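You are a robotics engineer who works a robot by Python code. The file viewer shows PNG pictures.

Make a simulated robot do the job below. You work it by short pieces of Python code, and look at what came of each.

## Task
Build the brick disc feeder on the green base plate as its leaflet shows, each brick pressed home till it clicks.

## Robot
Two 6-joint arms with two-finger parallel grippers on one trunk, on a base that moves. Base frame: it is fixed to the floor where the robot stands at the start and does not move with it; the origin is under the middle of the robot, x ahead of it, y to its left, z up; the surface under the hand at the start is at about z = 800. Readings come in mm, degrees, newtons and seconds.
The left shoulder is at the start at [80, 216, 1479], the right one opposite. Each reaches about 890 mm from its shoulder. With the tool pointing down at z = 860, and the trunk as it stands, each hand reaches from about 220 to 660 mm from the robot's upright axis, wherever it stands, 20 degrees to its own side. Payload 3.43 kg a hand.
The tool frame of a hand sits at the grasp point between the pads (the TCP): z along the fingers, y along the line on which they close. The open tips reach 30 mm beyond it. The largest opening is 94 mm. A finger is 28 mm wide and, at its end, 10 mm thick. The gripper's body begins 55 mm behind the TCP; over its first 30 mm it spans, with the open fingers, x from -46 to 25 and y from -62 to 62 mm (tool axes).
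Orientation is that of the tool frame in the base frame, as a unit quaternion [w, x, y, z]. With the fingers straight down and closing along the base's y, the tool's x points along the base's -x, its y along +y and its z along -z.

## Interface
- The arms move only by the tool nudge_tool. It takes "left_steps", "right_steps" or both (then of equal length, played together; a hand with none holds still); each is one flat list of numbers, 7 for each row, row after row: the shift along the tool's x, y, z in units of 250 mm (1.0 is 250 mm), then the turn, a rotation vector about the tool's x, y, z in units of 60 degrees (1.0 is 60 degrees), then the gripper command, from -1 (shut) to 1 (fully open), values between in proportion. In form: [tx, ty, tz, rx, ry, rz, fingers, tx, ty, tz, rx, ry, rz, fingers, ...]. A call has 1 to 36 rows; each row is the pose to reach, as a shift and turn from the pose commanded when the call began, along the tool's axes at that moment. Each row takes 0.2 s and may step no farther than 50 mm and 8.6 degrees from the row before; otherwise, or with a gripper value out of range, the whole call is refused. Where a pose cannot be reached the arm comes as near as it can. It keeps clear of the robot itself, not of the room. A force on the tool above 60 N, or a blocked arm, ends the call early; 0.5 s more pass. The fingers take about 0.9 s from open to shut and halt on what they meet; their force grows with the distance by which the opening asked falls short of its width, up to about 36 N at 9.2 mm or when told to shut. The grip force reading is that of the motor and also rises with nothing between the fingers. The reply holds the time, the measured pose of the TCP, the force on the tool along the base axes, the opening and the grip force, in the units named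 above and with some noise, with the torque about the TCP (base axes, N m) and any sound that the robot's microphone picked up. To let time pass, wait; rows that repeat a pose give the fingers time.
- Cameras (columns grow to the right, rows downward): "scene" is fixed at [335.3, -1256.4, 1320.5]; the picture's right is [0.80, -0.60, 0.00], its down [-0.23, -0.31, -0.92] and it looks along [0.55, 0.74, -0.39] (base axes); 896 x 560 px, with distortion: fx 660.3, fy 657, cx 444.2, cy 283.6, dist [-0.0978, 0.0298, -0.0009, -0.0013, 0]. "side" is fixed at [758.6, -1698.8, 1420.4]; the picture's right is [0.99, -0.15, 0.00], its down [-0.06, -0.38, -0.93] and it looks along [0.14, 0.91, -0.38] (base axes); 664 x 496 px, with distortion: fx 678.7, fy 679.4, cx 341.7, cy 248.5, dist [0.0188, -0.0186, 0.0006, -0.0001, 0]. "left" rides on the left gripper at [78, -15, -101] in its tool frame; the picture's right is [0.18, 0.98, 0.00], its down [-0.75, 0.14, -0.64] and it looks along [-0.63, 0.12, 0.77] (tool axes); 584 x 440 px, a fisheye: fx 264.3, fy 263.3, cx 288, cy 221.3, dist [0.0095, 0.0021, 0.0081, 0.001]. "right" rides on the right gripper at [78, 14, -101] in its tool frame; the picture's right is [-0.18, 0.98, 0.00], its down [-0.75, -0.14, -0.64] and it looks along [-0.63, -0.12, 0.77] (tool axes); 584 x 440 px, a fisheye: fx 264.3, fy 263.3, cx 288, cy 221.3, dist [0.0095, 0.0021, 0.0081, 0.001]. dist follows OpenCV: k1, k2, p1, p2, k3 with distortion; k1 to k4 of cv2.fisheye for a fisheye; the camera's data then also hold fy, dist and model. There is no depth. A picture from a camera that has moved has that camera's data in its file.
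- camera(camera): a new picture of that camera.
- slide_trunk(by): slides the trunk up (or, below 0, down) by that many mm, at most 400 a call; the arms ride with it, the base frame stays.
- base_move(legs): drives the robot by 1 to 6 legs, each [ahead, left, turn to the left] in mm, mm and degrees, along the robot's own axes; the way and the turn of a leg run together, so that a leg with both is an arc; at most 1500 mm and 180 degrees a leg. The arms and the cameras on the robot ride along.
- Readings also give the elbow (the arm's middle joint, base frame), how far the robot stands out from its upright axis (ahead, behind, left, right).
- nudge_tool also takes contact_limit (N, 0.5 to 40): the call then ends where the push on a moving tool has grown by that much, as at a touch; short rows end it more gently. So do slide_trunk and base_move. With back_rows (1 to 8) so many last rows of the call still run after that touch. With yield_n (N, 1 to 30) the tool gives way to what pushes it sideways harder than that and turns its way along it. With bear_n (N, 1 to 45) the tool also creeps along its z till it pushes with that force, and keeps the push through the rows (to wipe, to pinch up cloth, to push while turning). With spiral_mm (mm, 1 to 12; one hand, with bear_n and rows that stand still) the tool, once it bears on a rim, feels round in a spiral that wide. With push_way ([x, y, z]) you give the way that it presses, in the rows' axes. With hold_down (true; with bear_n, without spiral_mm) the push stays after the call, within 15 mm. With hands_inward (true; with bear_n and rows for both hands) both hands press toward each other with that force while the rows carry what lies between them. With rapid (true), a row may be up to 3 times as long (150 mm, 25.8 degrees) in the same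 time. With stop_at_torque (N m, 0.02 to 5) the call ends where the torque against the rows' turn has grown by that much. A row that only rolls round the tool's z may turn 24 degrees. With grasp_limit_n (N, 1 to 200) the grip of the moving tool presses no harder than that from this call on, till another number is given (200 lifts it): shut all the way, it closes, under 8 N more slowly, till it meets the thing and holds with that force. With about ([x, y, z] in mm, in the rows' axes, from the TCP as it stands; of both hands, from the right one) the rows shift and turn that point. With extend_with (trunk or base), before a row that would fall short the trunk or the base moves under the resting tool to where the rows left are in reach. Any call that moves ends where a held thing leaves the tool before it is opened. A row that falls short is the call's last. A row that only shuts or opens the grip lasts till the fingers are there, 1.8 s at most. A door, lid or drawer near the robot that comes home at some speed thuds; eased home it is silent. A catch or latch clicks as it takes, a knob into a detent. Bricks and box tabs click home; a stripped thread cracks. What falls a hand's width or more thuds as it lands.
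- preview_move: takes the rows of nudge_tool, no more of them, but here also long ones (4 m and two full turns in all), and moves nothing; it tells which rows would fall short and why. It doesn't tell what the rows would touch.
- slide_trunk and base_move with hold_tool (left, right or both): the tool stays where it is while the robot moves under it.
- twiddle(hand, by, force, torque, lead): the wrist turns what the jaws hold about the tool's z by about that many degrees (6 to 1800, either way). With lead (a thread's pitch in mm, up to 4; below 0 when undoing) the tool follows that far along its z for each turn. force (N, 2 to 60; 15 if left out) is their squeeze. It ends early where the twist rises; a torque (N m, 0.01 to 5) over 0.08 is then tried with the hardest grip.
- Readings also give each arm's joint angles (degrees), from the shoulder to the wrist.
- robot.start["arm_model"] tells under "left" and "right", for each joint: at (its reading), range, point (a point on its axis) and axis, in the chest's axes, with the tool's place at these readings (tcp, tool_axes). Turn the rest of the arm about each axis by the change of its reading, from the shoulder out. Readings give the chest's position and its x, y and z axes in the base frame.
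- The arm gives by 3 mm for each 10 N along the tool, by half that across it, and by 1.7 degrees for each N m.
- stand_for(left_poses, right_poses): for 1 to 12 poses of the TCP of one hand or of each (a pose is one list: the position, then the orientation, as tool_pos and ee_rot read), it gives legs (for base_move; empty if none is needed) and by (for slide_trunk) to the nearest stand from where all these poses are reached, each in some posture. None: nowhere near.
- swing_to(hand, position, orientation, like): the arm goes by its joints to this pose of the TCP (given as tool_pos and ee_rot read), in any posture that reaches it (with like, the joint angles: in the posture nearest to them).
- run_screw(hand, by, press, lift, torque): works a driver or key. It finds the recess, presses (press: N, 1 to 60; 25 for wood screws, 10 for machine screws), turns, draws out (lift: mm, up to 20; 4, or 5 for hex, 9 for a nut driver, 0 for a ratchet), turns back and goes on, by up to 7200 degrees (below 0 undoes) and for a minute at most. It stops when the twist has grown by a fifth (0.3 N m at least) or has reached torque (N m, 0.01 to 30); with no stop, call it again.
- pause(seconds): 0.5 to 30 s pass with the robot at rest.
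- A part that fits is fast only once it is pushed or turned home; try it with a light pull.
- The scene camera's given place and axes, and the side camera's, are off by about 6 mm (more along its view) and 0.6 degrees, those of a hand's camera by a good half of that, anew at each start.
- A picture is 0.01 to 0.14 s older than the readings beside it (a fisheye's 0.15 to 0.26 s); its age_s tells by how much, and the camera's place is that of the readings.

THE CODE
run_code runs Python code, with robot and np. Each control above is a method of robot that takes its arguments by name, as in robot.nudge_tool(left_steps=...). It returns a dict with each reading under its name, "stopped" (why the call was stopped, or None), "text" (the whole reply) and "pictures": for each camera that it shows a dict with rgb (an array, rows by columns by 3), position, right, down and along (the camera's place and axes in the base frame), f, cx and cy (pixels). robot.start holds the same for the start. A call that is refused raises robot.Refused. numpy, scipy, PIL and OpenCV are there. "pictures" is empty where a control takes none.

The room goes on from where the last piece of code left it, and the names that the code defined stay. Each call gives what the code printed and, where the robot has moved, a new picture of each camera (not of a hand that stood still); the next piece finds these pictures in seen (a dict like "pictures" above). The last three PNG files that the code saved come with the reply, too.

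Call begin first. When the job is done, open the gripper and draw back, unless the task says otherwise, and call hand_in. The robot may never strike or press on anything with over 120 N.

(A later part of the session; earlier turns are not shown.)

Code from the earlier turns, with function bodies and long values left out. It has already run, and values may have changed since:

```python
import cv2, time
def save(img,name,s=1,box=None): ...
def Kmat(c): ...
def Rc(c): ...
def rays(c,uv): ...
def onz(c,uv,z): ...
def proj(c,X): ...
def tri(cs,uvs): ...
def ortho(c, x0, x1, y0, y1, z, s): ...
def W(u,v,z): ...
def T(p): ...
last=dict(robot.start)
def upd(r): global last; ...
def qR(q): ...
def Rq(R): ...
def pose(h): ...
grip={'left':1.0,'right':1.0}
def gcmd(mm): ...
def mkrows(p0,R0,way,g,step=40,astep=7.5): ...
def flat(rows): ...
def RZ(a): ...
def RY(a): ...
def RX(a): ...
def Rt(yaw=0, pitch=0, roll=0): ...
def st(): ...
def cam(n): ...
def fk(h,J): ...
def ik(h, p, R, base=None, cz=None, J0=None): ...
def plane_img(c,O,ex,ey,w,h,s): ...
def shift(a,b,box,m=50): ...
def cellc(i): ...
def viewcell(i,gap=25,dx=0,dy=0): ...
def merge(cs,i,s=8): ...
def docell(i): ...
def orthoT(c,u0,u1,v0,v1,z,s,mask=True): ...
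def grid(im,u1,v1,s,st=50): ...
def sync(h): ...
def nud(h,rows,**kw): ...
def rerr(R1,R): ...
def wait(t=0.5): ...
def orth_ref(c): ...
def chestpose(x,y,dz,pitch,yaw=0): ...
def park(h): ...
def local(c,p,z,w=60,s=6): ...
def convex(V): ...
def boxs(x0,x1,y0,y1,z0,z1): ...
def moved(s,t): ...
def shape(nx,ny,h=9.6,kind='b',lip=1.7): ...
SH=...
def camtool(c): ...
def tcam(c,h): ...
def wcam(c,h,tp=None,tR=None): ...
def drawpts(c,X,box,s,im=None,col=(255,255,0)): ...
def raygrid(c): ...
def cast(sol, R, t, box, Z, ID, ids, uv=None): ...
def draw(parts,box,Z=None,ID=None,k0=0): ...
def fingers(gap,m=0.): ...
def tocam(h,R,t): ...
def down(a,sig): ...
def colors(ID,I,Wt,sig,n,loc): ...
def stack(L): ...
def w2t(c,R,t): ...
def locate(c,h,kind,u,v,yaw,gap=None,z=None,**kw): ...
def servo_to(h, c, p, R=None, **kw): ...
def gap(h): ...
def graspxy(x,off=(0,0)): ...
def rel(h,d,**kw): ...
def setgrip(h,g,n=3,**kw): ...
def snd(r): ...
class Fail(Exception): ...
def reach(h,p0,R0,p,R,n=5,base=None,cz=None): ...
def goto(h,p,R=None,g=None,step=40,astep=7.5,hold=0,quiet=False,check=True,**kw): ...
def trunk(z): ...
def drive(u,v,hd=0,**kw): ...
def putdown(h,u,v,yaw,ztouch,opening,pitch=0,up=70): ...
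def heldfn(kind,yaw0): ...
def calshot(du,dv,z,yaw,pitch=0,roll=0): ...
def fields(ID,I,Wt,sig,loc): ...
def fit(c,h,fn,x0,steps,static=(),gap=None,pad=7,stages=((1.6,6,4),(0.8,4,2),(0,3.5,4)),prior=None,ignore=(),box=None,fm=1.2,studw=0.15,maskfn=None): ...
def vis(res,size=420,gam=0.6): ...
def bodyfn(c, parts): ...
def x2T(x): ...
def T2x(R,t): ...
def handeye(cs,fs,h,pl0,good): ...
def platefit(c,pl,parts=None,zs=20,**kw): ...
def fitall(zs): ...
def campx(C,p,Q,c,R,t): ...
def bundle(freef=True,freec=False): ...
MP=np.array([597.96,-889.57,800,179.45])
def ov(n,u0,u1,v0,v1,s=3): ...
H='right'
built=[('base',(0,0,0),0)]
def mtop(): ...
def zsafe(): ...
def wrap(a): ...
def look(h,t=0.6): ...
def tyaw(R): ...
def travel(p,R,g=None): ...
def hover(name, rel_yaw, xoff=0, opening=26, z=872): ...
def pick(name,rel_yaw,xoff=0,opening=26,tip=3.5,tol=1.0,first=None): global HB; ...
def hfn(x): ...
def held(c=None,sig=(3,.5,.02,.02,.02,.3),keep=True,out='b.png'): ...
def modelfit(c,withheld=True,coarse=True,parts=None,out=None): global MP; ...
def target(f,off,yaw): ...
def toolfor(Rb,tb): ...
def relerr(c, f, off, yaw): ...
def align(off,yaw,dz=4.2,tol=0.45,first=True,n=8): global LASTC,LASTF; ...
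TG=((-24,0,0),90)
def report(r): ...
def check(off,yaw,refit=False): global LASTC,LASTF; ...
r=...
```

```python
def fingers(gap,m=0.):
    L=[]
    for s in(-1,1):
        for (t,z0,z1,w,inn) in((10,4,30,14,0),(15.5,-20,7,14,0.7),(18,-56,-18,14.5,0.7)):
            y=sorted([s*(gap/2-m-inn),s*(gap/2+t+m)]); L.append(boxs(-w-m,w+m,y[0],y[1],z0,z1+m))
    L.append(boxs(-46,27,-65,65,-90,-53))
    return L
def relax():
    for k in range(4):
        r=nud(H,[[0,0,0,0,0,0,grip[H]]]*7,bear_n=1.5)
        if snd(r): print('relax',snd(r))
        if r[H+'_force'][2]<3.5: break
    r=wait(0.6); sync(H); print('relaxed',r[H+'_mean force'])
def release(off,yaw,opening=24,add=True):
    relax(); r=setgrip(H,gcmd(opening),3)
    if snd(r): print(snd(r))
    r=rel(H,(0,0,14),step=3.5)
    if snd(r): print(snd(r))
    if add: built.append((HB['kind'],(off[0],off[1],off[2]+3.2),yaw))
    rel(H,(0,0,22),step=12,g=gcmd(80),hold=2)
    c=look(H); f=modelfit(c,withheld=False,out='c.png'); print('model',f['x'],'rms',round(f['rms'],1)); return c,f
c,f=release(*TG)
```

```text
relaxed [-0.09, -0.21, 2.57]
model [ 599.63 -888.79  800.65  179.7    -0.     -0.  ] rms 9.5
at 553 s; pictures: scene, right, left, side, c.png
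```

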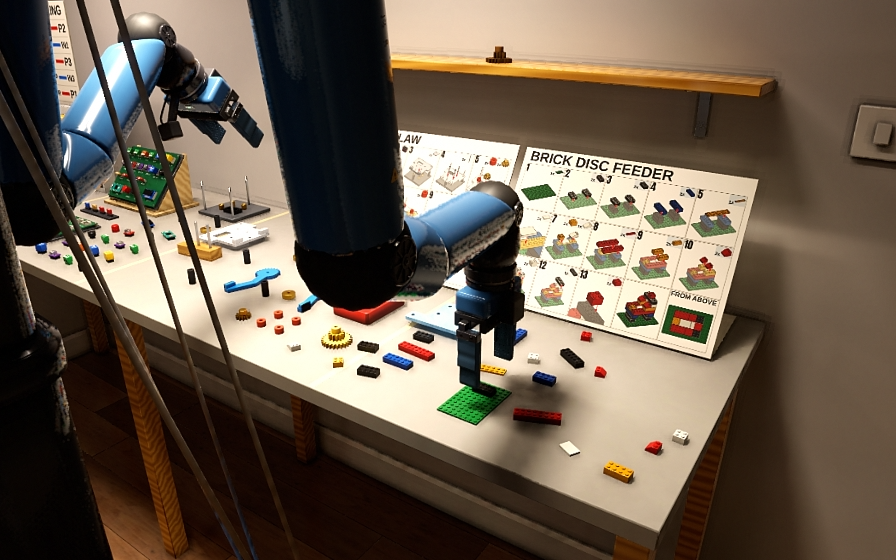

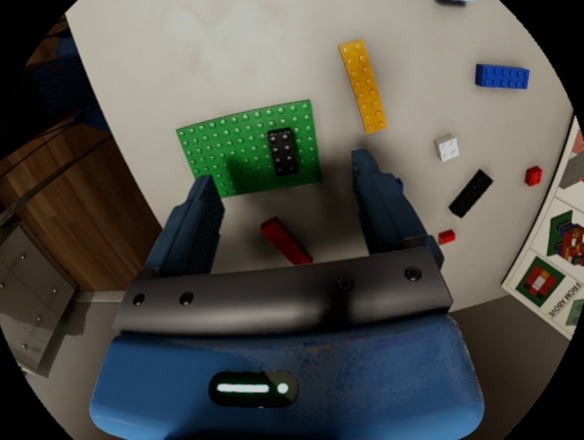

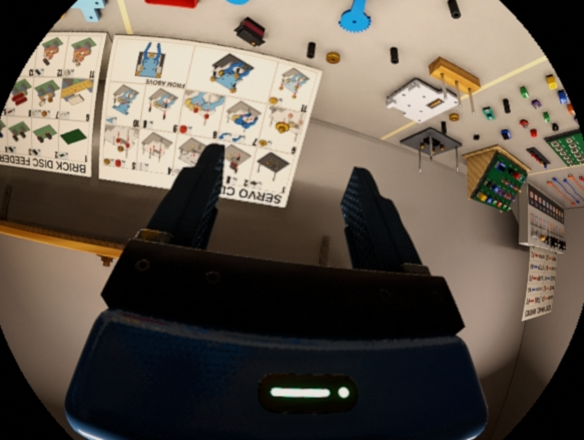

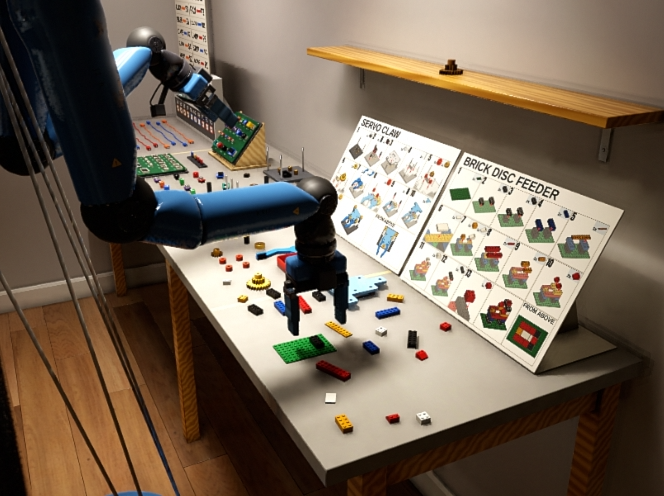

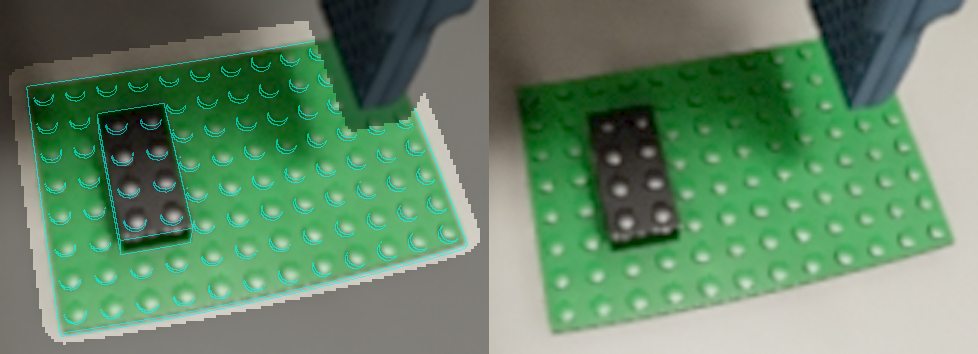

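```python
def press(off,yaw,Fs=(30,36,42),F0=5,lim=1.0):
    r=nud(H,[[0,0,0,0,0,0,-1]]*9,bear_n=F0); report(r); e=check(off,yaw)
    if any('click' in s for s in snd(r)): return True
    if np.hypot(e[0],e[1])>lim or e[2]>2.8: print('not seated'); return False
    for F in Fs:
        r=nud(H,[[0,0,0,0,0,0,-1]]*11,bear_n=F); report(r); s=snd(r); r2=wait(0.5); s+=snd(r2); e=check(off,yaw)
        if any('click' in q for q in s): print('CLICK at',F); return True
        if r['stopped']: break
    return False
def mixx(w=0.5):
    HB['x'][0]=w*HB['x'][0]+(1-w)*HB['pre'][0]
f=pick('blackC',0); mixx()
TG=((24,0,0),90); e=align(*TG,tol=0.55)
```

```text
hover blackC [ 570.46 -717.61  -75.43] moved [-0.54 -0.61  0.57] rms 8.4 [17. 14. 11.]
aligned 2 [-0.05 -1.16 -0.53] rms 7.5
before closing [ 0.22 -0.35 33.37] dyaw -0.4 rms 6.7
gap 14.7 36.3 [0.5, -1.4, -0.1] []
held [-0.48  0.03 33.37 -0.    0.    0.07] sd [0.06 0.1  0.02] rms 9.3 gap 14.7
tool yaw -90.2
goto off right 5.4 0.3
0 err [-3.03  0.29 18.09 -0.29] model [ 600.18 -890.15  800.55  179.74] sd [0.02 0.03 0.06] rms 9.5
1 err [1.18 0.87 7.59 0.36] model [ 600.34 -889.84  800.66  179.5 ] sd [0.02 0.03 0.05] rms 11.3
2 err [-0.5   0.12  4.6  -0.18] model [ 599.98 -889.93  799.82  179.63] sd [0.02 0.02 0.05] rms 10.5
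at 571 s; pictures: scene, right, side, b.png, a.png
```

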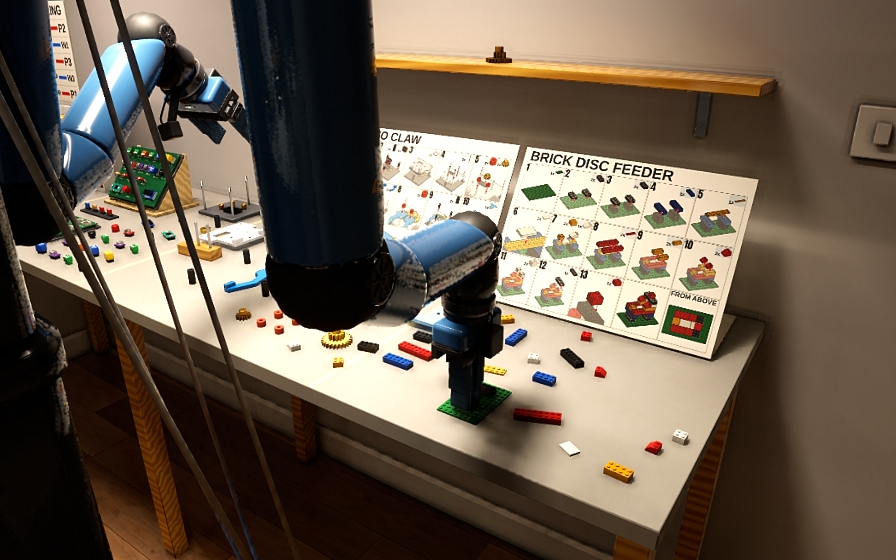

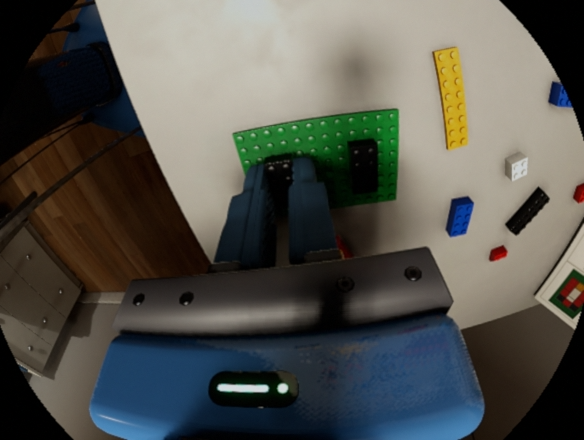

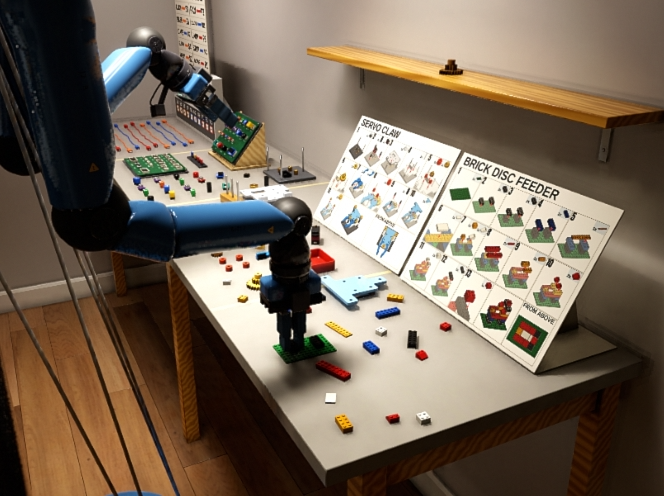

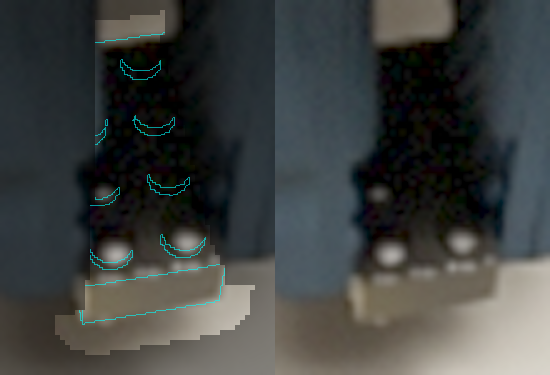

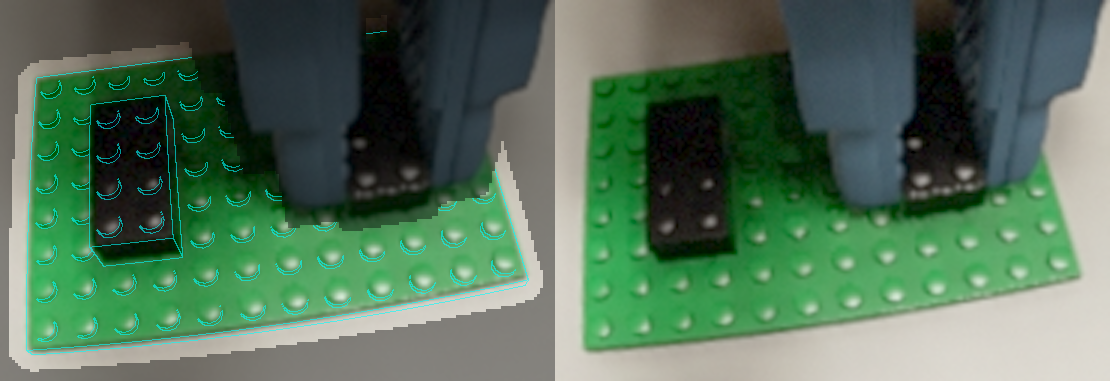

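```python
ok=press(*TG)
if ok: c,f=release(*TG)
```

```text
stopped: None | [] | F [-1.5, -0.8, 4.1] [-0.53, -0.33, 3.66] Tq [0.0, 0.02, -0.01] gap 14.7
now err [ 0.75  0.01  1.87 -0.17] model [ 600.59 -890.35  799.69  179.62] rms 7.1 F [-0.5, -0.31, 3.8]
stopped: None | ['heard: click'] | F [-3.1, -3.6, 29.7] [-3.58, -3.01, 27.0] Tq [-0.13, 0.13, -0.01] gap 14.7
now err [ 0.76  0.08  0.44 -0.16] model [ 600.66 -890.23  799.61  179.61] rms 6.7 F [-3.76, -3.38, 30.21]
CLICK at 30
relaxed [-0.13, -0.05, 0.55]
model [ 599.3  -889.95  800.07  179.6     0.     -0.  ] rms 7.8
at 584 s; pictures: scene, right, side, a.png, c.png
```

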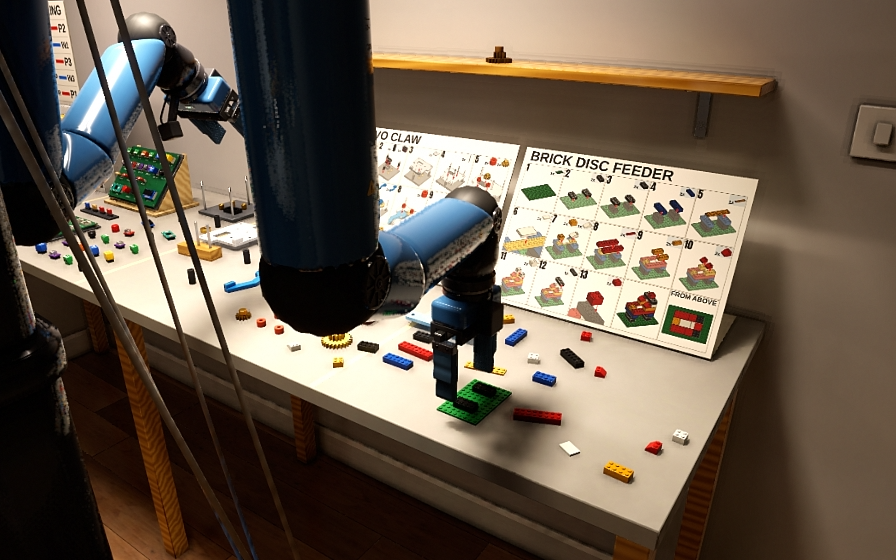

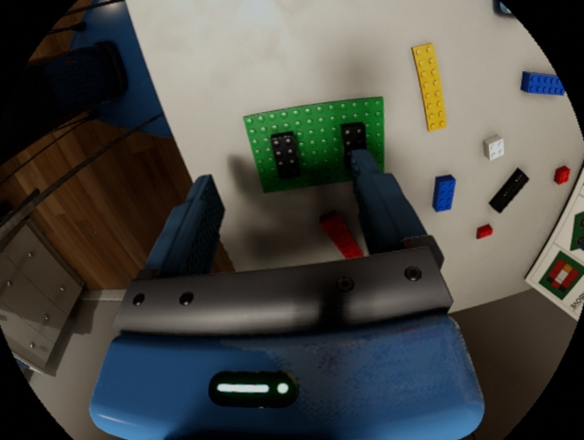

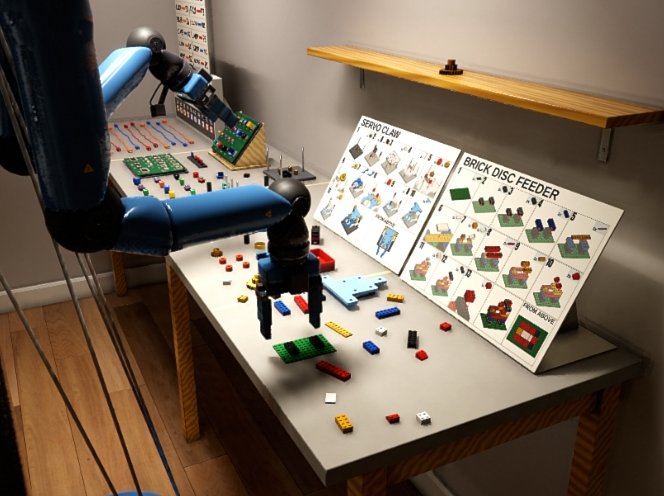

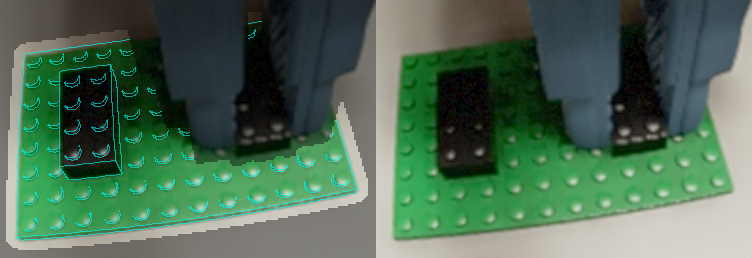

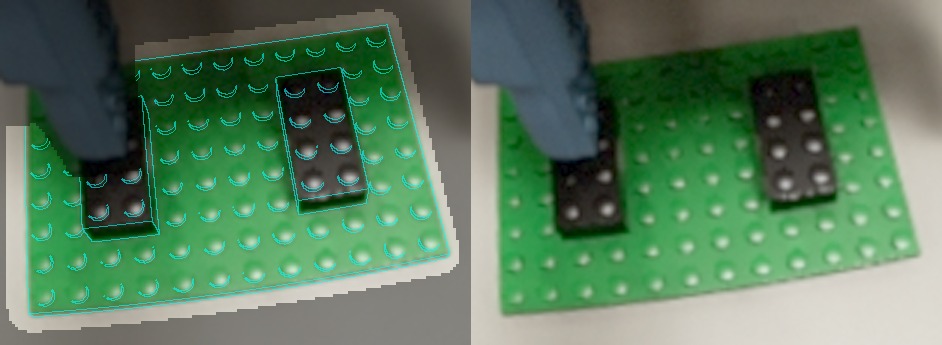

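```python
def mixx(w=0.5,b=0.5):
    HB['x'][0]=w*HB['x'][0]+(1-w)*HB['pre'][0]-b
def put(off,yaw,opening=24,Fs=(30,36,42),tol=0.6,dz=4.2):
    global TG; TG=(off,yaw)
    e=align(off,yaw,tol=tol,dz=dz)
    if np.hypot(e[0],e[1])>1.0: raise Fail('not aligned')
    ok=press(off,yaw,Fs,lim=1.3)
    if ok: release(off,yaw,opening)
    else: print('NO CLICK')
    return ok
f=pick('blackB',0); mixx()
put((-24,0,9.6),90)
```

```text
hover blackB [ 629.32 -668.11  -76.09] moved [ 1.32 -1.11  1.91] rms 7.8 [16. 12.  8.]
aligned 2 [ 0.19 -1.28 -0.1 ] rms 8.4
before closing [-0.54 -0.79 32.94] dyaw -0.8 rms 7.5
gap 14.3 35.9 [-0.2, -1.1, -0.2] []
held [-0.48 -0.07 32.95 -0.    0.01  0.07] sd [0.05 0.11 0.02] rms 7.1 gap 14.3
tool yaw -90.3
0 err [-0.44  0.28 21.87 -0.18] model [ 600.08 -890.98  799.19  179.95] sd [0.03 0.03 0.07] rms 9.7
1 err [ 2.26 -0.58  6.66  0.05] model [ 599.33 -890.07  799.29  179.72] sd [0.03 0.03 0.06] rms 7.8
2 err [ 0.62 -0.08  3.54  0.11] model [ 599.48 -890.78  799.07  179.66] sd [0.03 0.02 0.06] rms 7.7
3 err [-0.83 -0.04  5.32  0.11] model [ 599.54 -890.62  799.07  179.59] sd [0.03 0.02 0.06] rms 7.7
4 err [-0.83 -0.19  3.45  0.11] model [ 599.09 -890.73  800.17  179.5 ] sd [0.03 0.02 0.05] rms 7.6
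5 err [-0.    0.01  5.46  0.08] model [ 598.78 -889.65  799.41  179.53] sd [0.03 0.02 0.06] rms 7.5
stopped: None | [] | F [-1.7, -0.4, 4.9] [-0.58, -0.5, 3.63] Tq [-0.02, -0.03, -0.01] gap 14.3
now err [ 0.12 -0.06  2.16  0.12] model [ 599.05 -890.41  798.86  179.5 ] rms 7.4 F [-0.74, -1.13, 5.74]
stopped: None | [] | F [-4.0, -4.8, 29.3] [-3.87, -4.61, 27.76] Tq [-0.11, 0.14, -0.01] gap 14.3
now err [0.15 0.03 2.08 0.1 ] model [ 599.23 -890.63  798.59  179.6 ] rms 6.8 F [-3.8, -4.51, 29.04]
stopped: None | [] | F [-6.2, -5.5, 34.1] [-5.21, -5.69, 35.67] Tq [-0.09, 0.19, 0.01] gap 14.3
now err [0.16 0.07 2.1  0.09] model [ 599.69 -890.66  798.57  179.77] rms 6.9 F [-4.58, -5.34, 33.51]
stopped: None | [] | F [-6.0, -4.9, 41.4] [-5.33, -4.86, 41.06] Tq [-0.16, 0.19, -0.03] gap 14.3
now err [0.27 0.18 1.33 0.05] model [ 600.82 -890.54  800.19  179.72] rms 7.4 F [-5.16, -5.05, 40.74]
NO CLICK
at 618 s; pictures: scene, right, left, side, b.png, a.png
```

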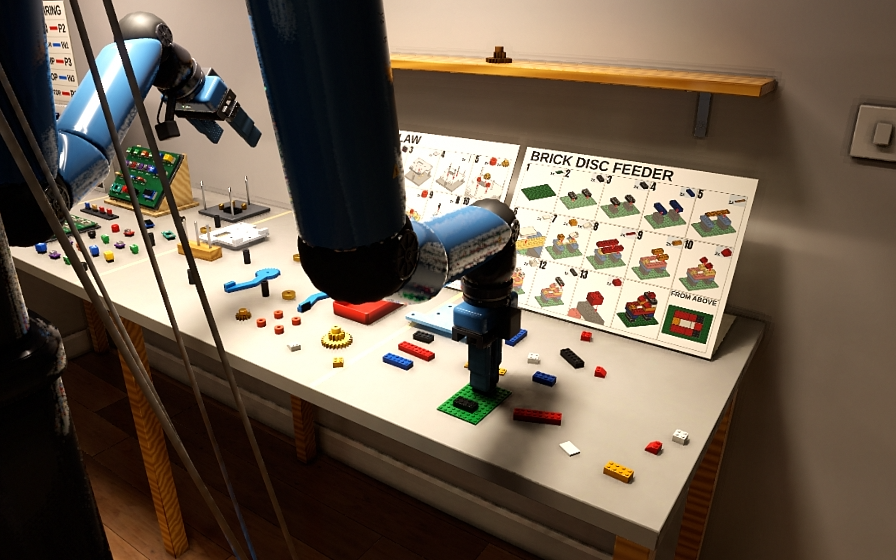

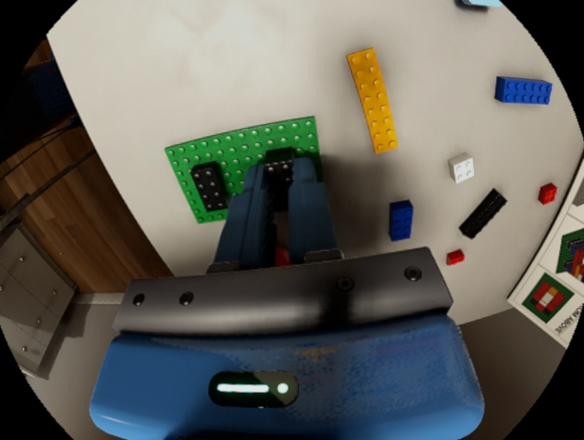

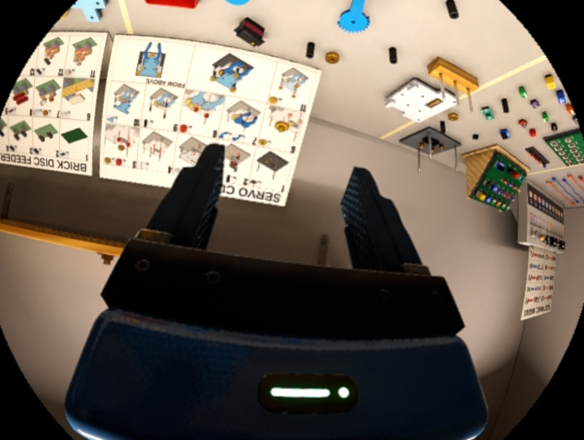

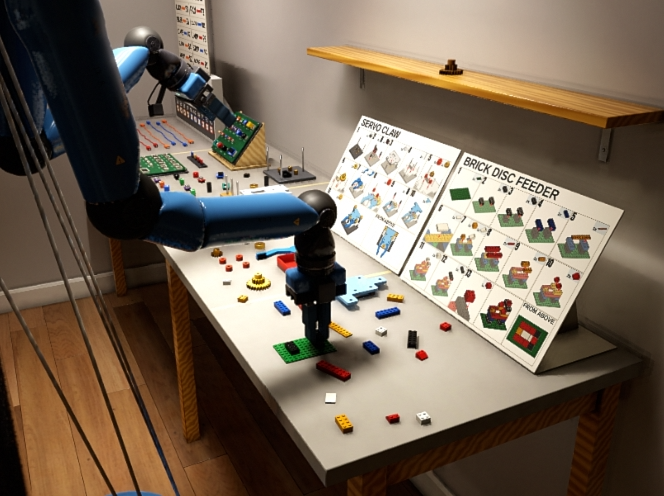

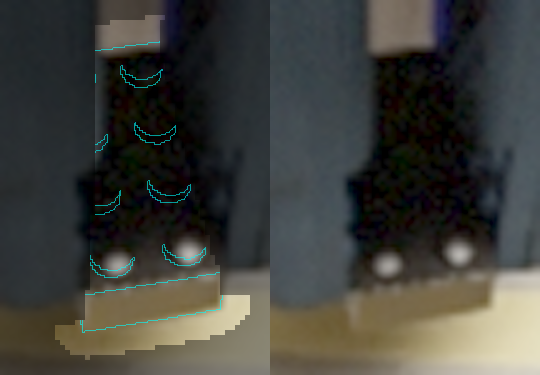

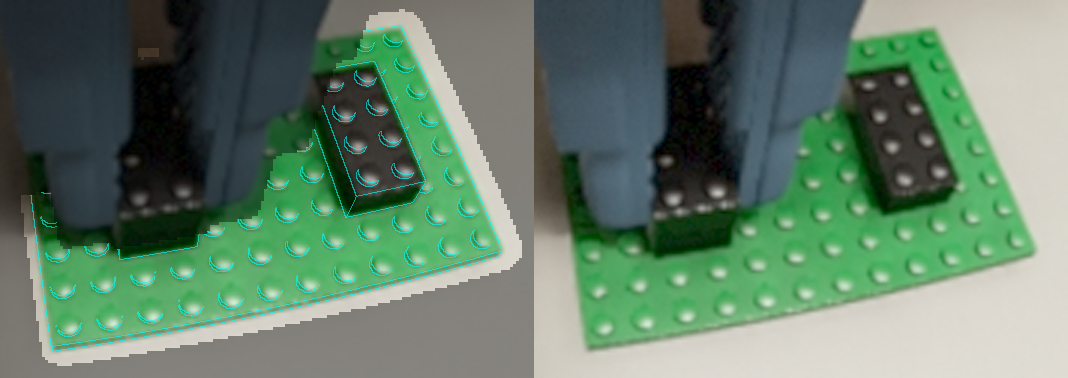

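```python
SOUNDS=[]
def upd(r):
    last.update({k:v for k,v in r.items() if k!='pictures'})
    for l in r['text'].split('\n'):
        if l.startswith('heard'): SOUNDS.append((r.get('time_s'),l)); print('   >>',r.get('time_s'),l)
    return r
cpress=LASTC
relax(); e=check(*TG)
f=held(LASTC,keep=False,sig=(.02,.5,3,.02,.02,.3)); print(HB['x'])
save((255*(LASTC['rgb']/255.)**0.5).astype(np.uint8)[::-1,::-1],'c.png',8,(584-330,440-220,584-230,440-130))
```

```text
relaxed [0.04, 0.07, 0.24]
now err [0.24 0.22 1.23 0.13] model [ 599.87 -890.95  799.2   179.57] rms 7.7 F [0.07, -0.09, -0.22]
held [-1.01 -0.15 34.38 -0.    0.    0.07] sd [0.02 0.21 0.14] rms 16.0 gap 14.3
[-1.01 -0.07 32.95 -0.    0.01  0.07]
at 621 s; pictures: scene, left, side, a.png, b.png, c.png
```

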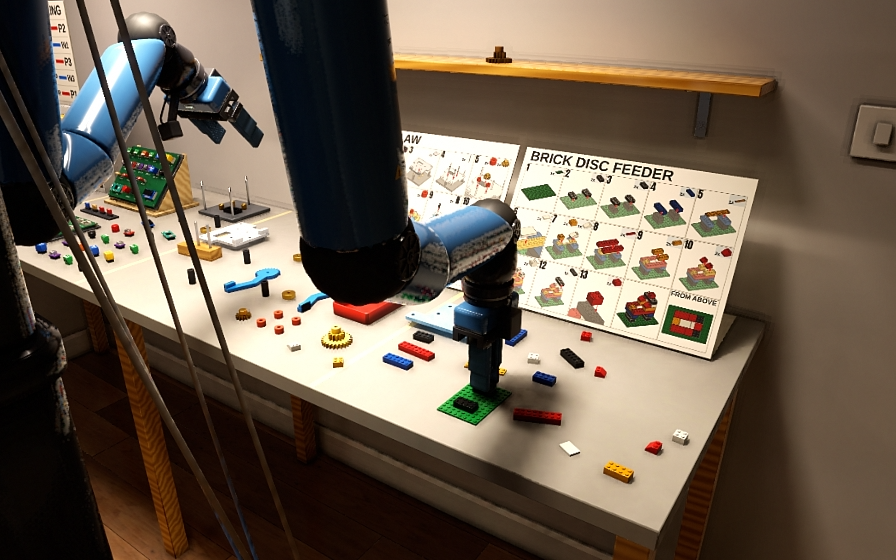

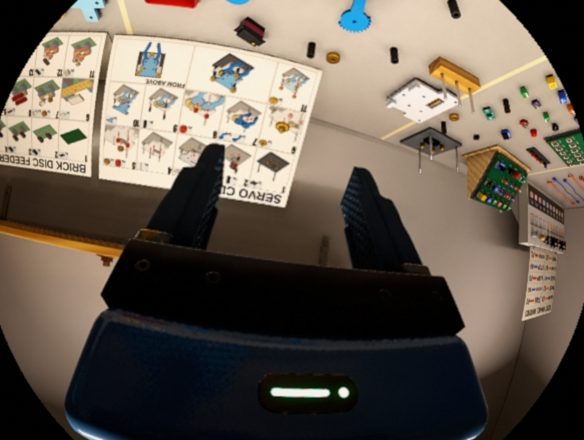

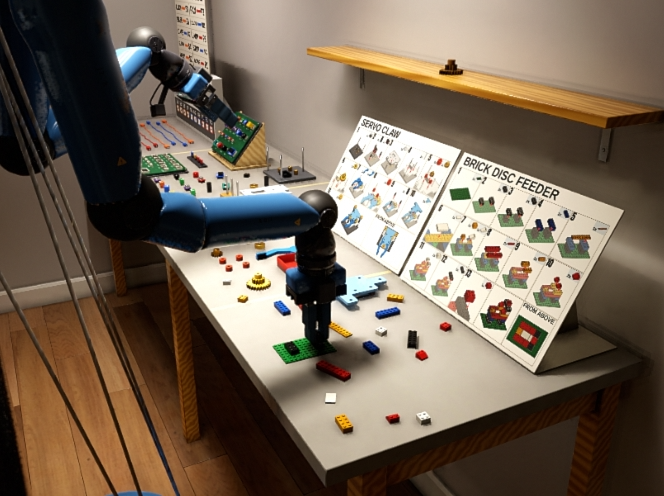

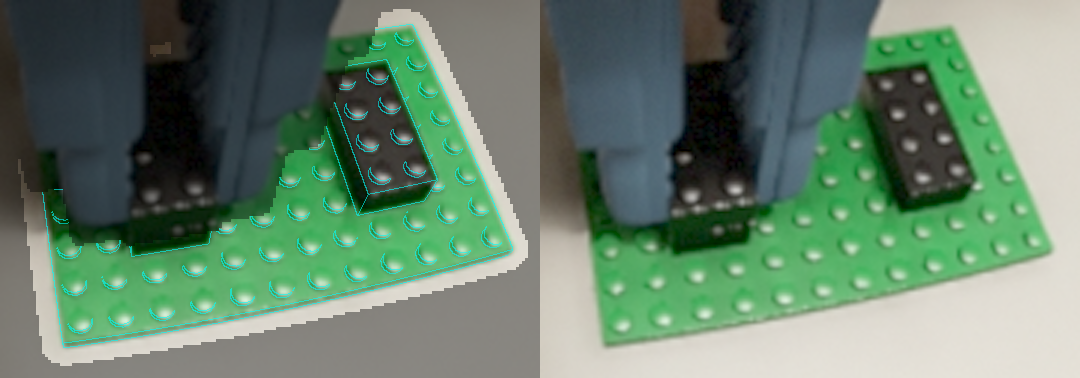

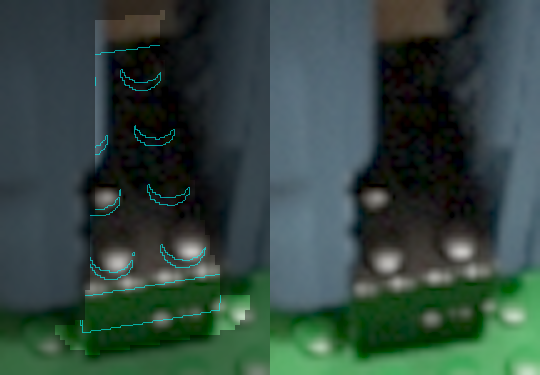

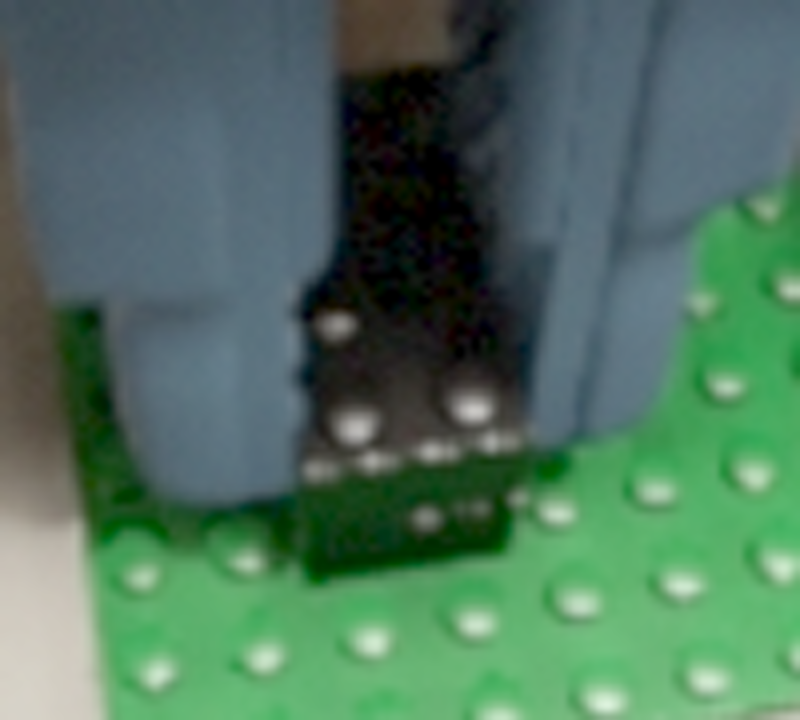

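```python
r=nud(H,[[0,0,0,0,0,0,-1]]*6,bear_n=30,spiral_mm=2.5); report(r); e=check(*TG)
save((255*(LASTC['rgb']/255.)**0.5).astype(np.uint8)[::-1,::-1],'c.png',8,(584-330,440-220,584-230,440-130))
```

```text
stopped: None | [] | F [2.2, -1.3, 10.4] [-0.32, -0.11, 7.95] Tq [-0.04, -0.07, -0.02] gap 14.3
now err [0.57 0.02 1.07 0.26] model [ 597.91 -891.06  799.09  178.04] rms 6.9 F [1.46, -2.61, 9.16]
at 639 s; pictures: scene, side, a.png, c.png
```

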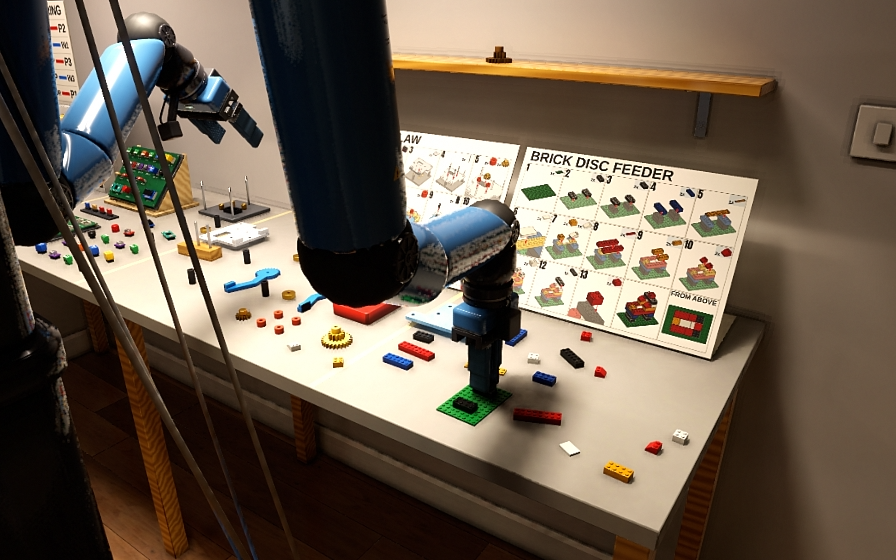

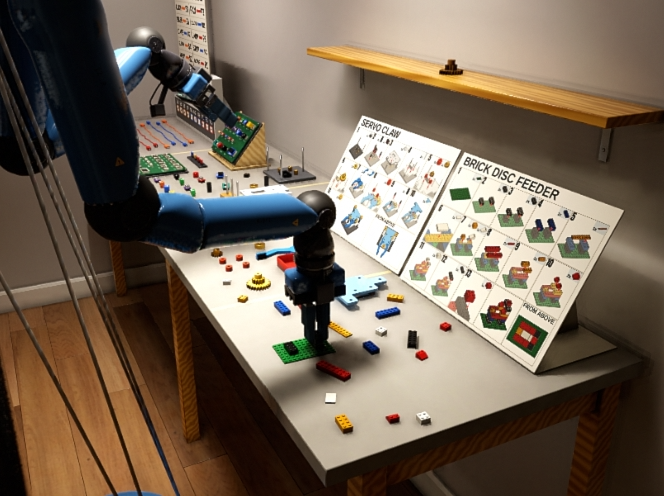

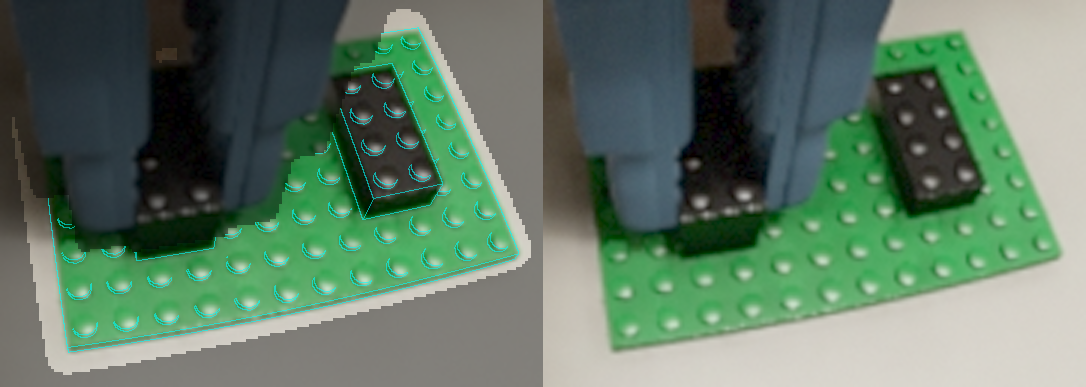

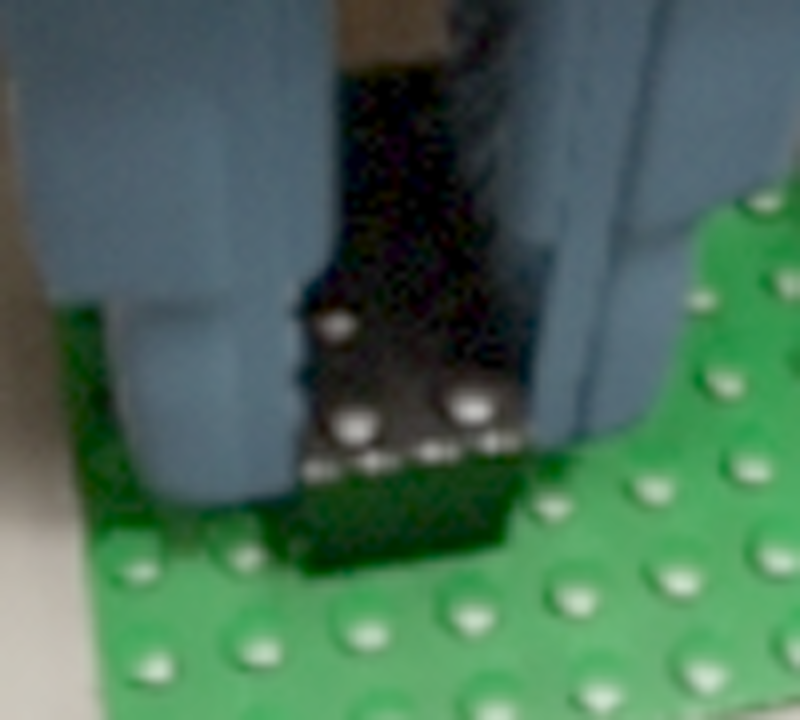

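```python
print([k for k in r if k not in robot.start]); print(r['text'][-420:])
r=nud(H,[[0,0,0,0,0,0,-1]]*11,bear_n=31); report(r); e=check(*TG)
```

```text
['left_mean force', 'right_mean force', "right joints allow a turn about the tool's z of", 'the right tool went since the first touch']
ight_elbow: [594.8, -796.7, 1125.7]
right joints allow a turn about the tool's z of: [70.0, -270.0]
the right tool went since the first touch: [-1.4, -1.3, 0.0]
trunk travel left (down, up): [-819.0, 21.0]
robot x, y, heading: [409.1, -641.0, 17.7]
stands out: [482.0, 402.0, 395.0, 364.0]
chest position: [410.8, -641.8, 1486.4]
chest axes: [[0.9541, 0.2994, 0.0006], [-0.2994, 0.9541, 0.0001], [-0.0006, -0.0003, 1.0]]
stopped: None | [] | F [-2.8, -4.5, 31.5] [-2.58, -4.35, 29.19] Tq [-0.29, 0.11, -0.02] gap 14.3
now err [0.63 0.11 1.02 1.09] model [ 597.85 -891.22  799.93  178.11] rms 8.1 F [-2.7, -4.43, 30.83]
at 642 s; pictures: scene, side, a.png
```

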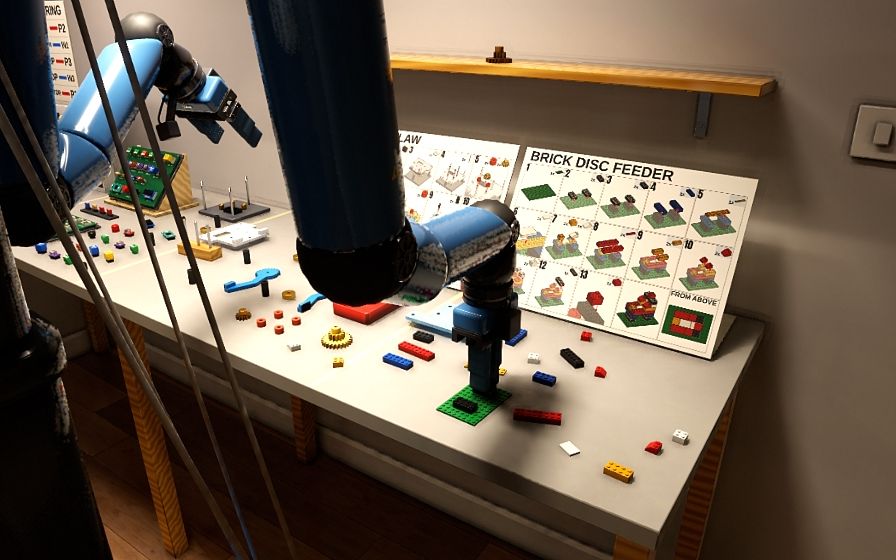

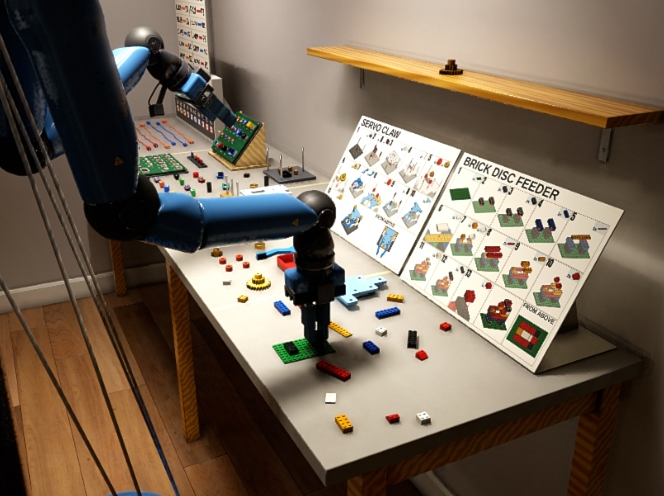

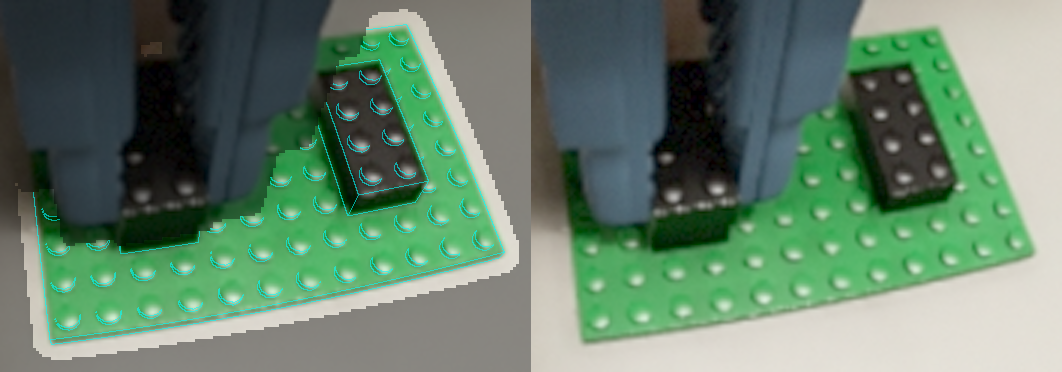

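```python
relax(); setgrip(H,gcmd(26),3); rel(H,(0,0,14),step=3.5); rel(H,(0,0,10),step=12,g=gcmd(94),hold=2)
c_a=look(H)
goto(H,W(622,-890,885),Rt(0,0)); goto(H,W(600,-890,872),Rt(0,45)); c_b=look(H)
goto(H,W(622,-880,885),Rt(-90,0)); goto(H,W(622,-868,880),Rt(-90,40)); c_c=look(H)
def topfit(c,kind,off,yaw,sig=(3,3,1,3,.01,.01),x0=None):
    f=modelfit(c,withheld=False,parts=built+[(kind,(off[0],off[1],off[2]+3.2+1.),yaw)])
    stat=bodyfn(c,built)(f['x']); R,t=x2T(f['x'])
    fn=lambda x:[(SH[kind],*w2t(c,R@RX(x[4])@RY(x[5])@RZ(yaw+x[3]),t+R@(np.array(off)+[0,0,3.2]+x[:3])))]
    x0=np.array([0,0,1.,0,0,0]) if x0 is None else x0
    g=fit(c,H,fn,x0,[.25,.25,.25,.6,1,1],static=stat,gap=c['gap'],pad=6,stages=((0.8,4,4),(0,3,4)),prior=(x0,sig)); print('top',g['x'],g['sd'],'model',f['x'][:4]); return g
gs=[topfit(c,'24',*TG) for c in (c_a,c_b,c_c)]
save(stack([vis(g,400,.5) for g in gs]),'a.png')
```

```text
relaxed [-0.87, -0.19, 3.07]
top [ 1.11 -0.42  0.74  1.19  0.    0.  ] [0.09 0.2  0.47 0.3  0.01 0.01] model [ 597.48 -890.5   799.13  178.28]
top [-1.61 -0.75  0.62  1.63 -0.    0.  ] [0.16 0.03 0.07 0.28 0.01 0.01] model [ 598.15 -890.    800.95  178.27]
top [ 0.73  2.54 -0.24  1.71  0.   -0.  ] [0.03 0.26 0.14 0.13 0.01 0.01] model [ 596.35 -891.16  799.34  178.27]
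at 659 s; pictures: scene, right, left, side, a.png
```

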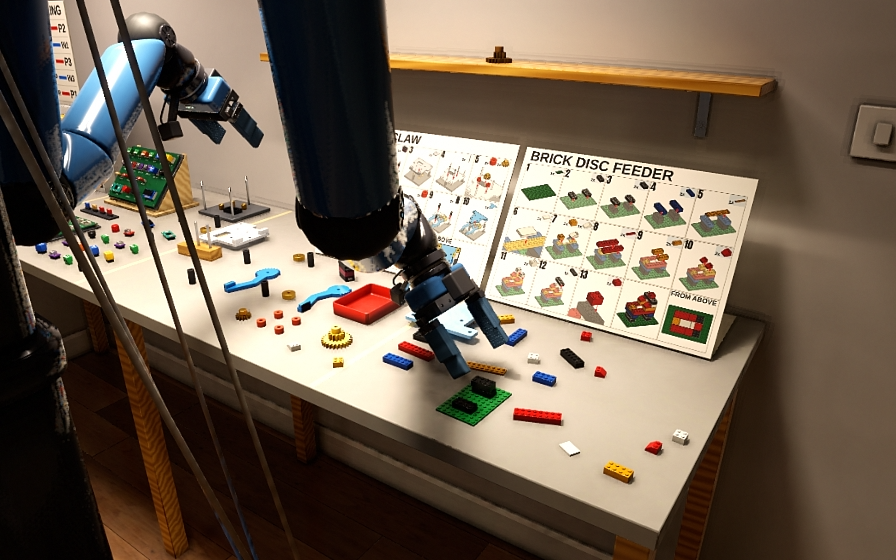

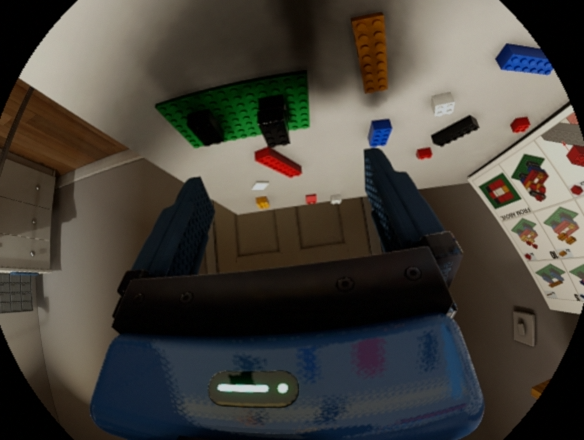

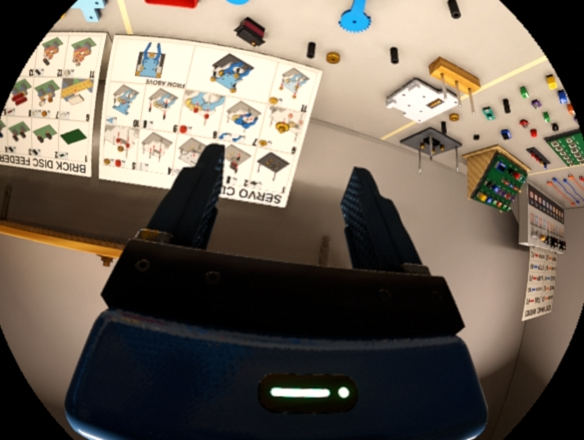

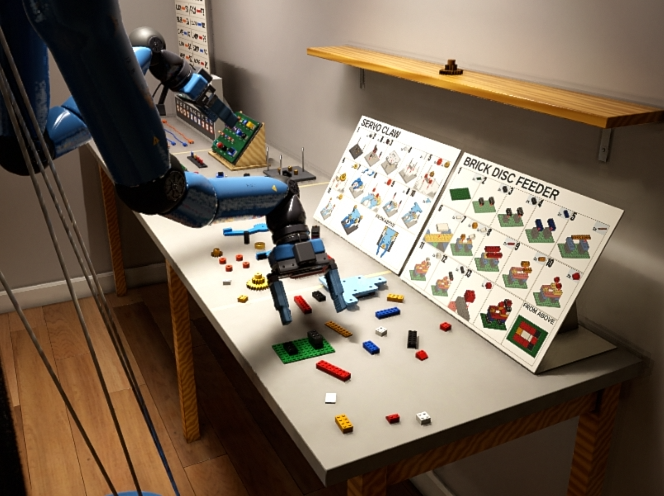

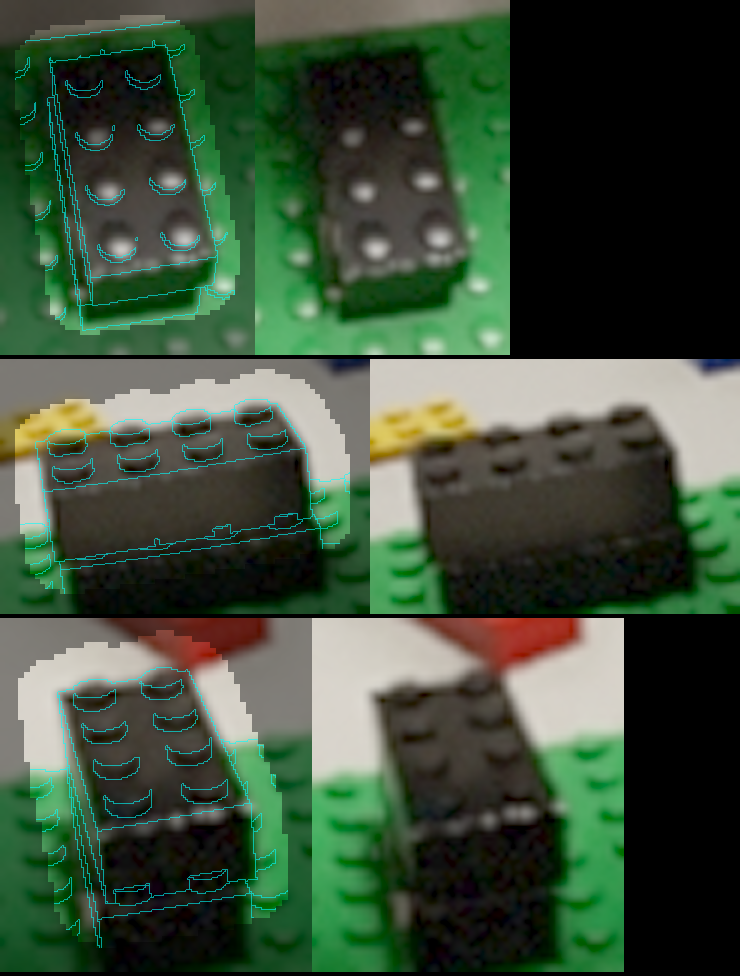

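```python
def zoom(c,X,half=32,s=9,gam=0.45):
    u,v=proj(wcam(c,H),X)[0].round().astype(int); a=c['rgb'][max(v-half,0):v+half,max(u-half,0):u+half].astype(np.float32)
    a=cv2.resize(a,None,fx=s,fy=s,interpolation=cv2.INTER_CUBIC).clip(0,255); return (255*(a/255)**gam).astype(np.uint8)[::-1,::-1]
X=W(621.5,-891,815)
save(np.hstack([zoom(c_b,X,36,9),zoom(c_c,X,36,9)]),'a.png')
```

```text
at 659 s; pictures: a.png
```

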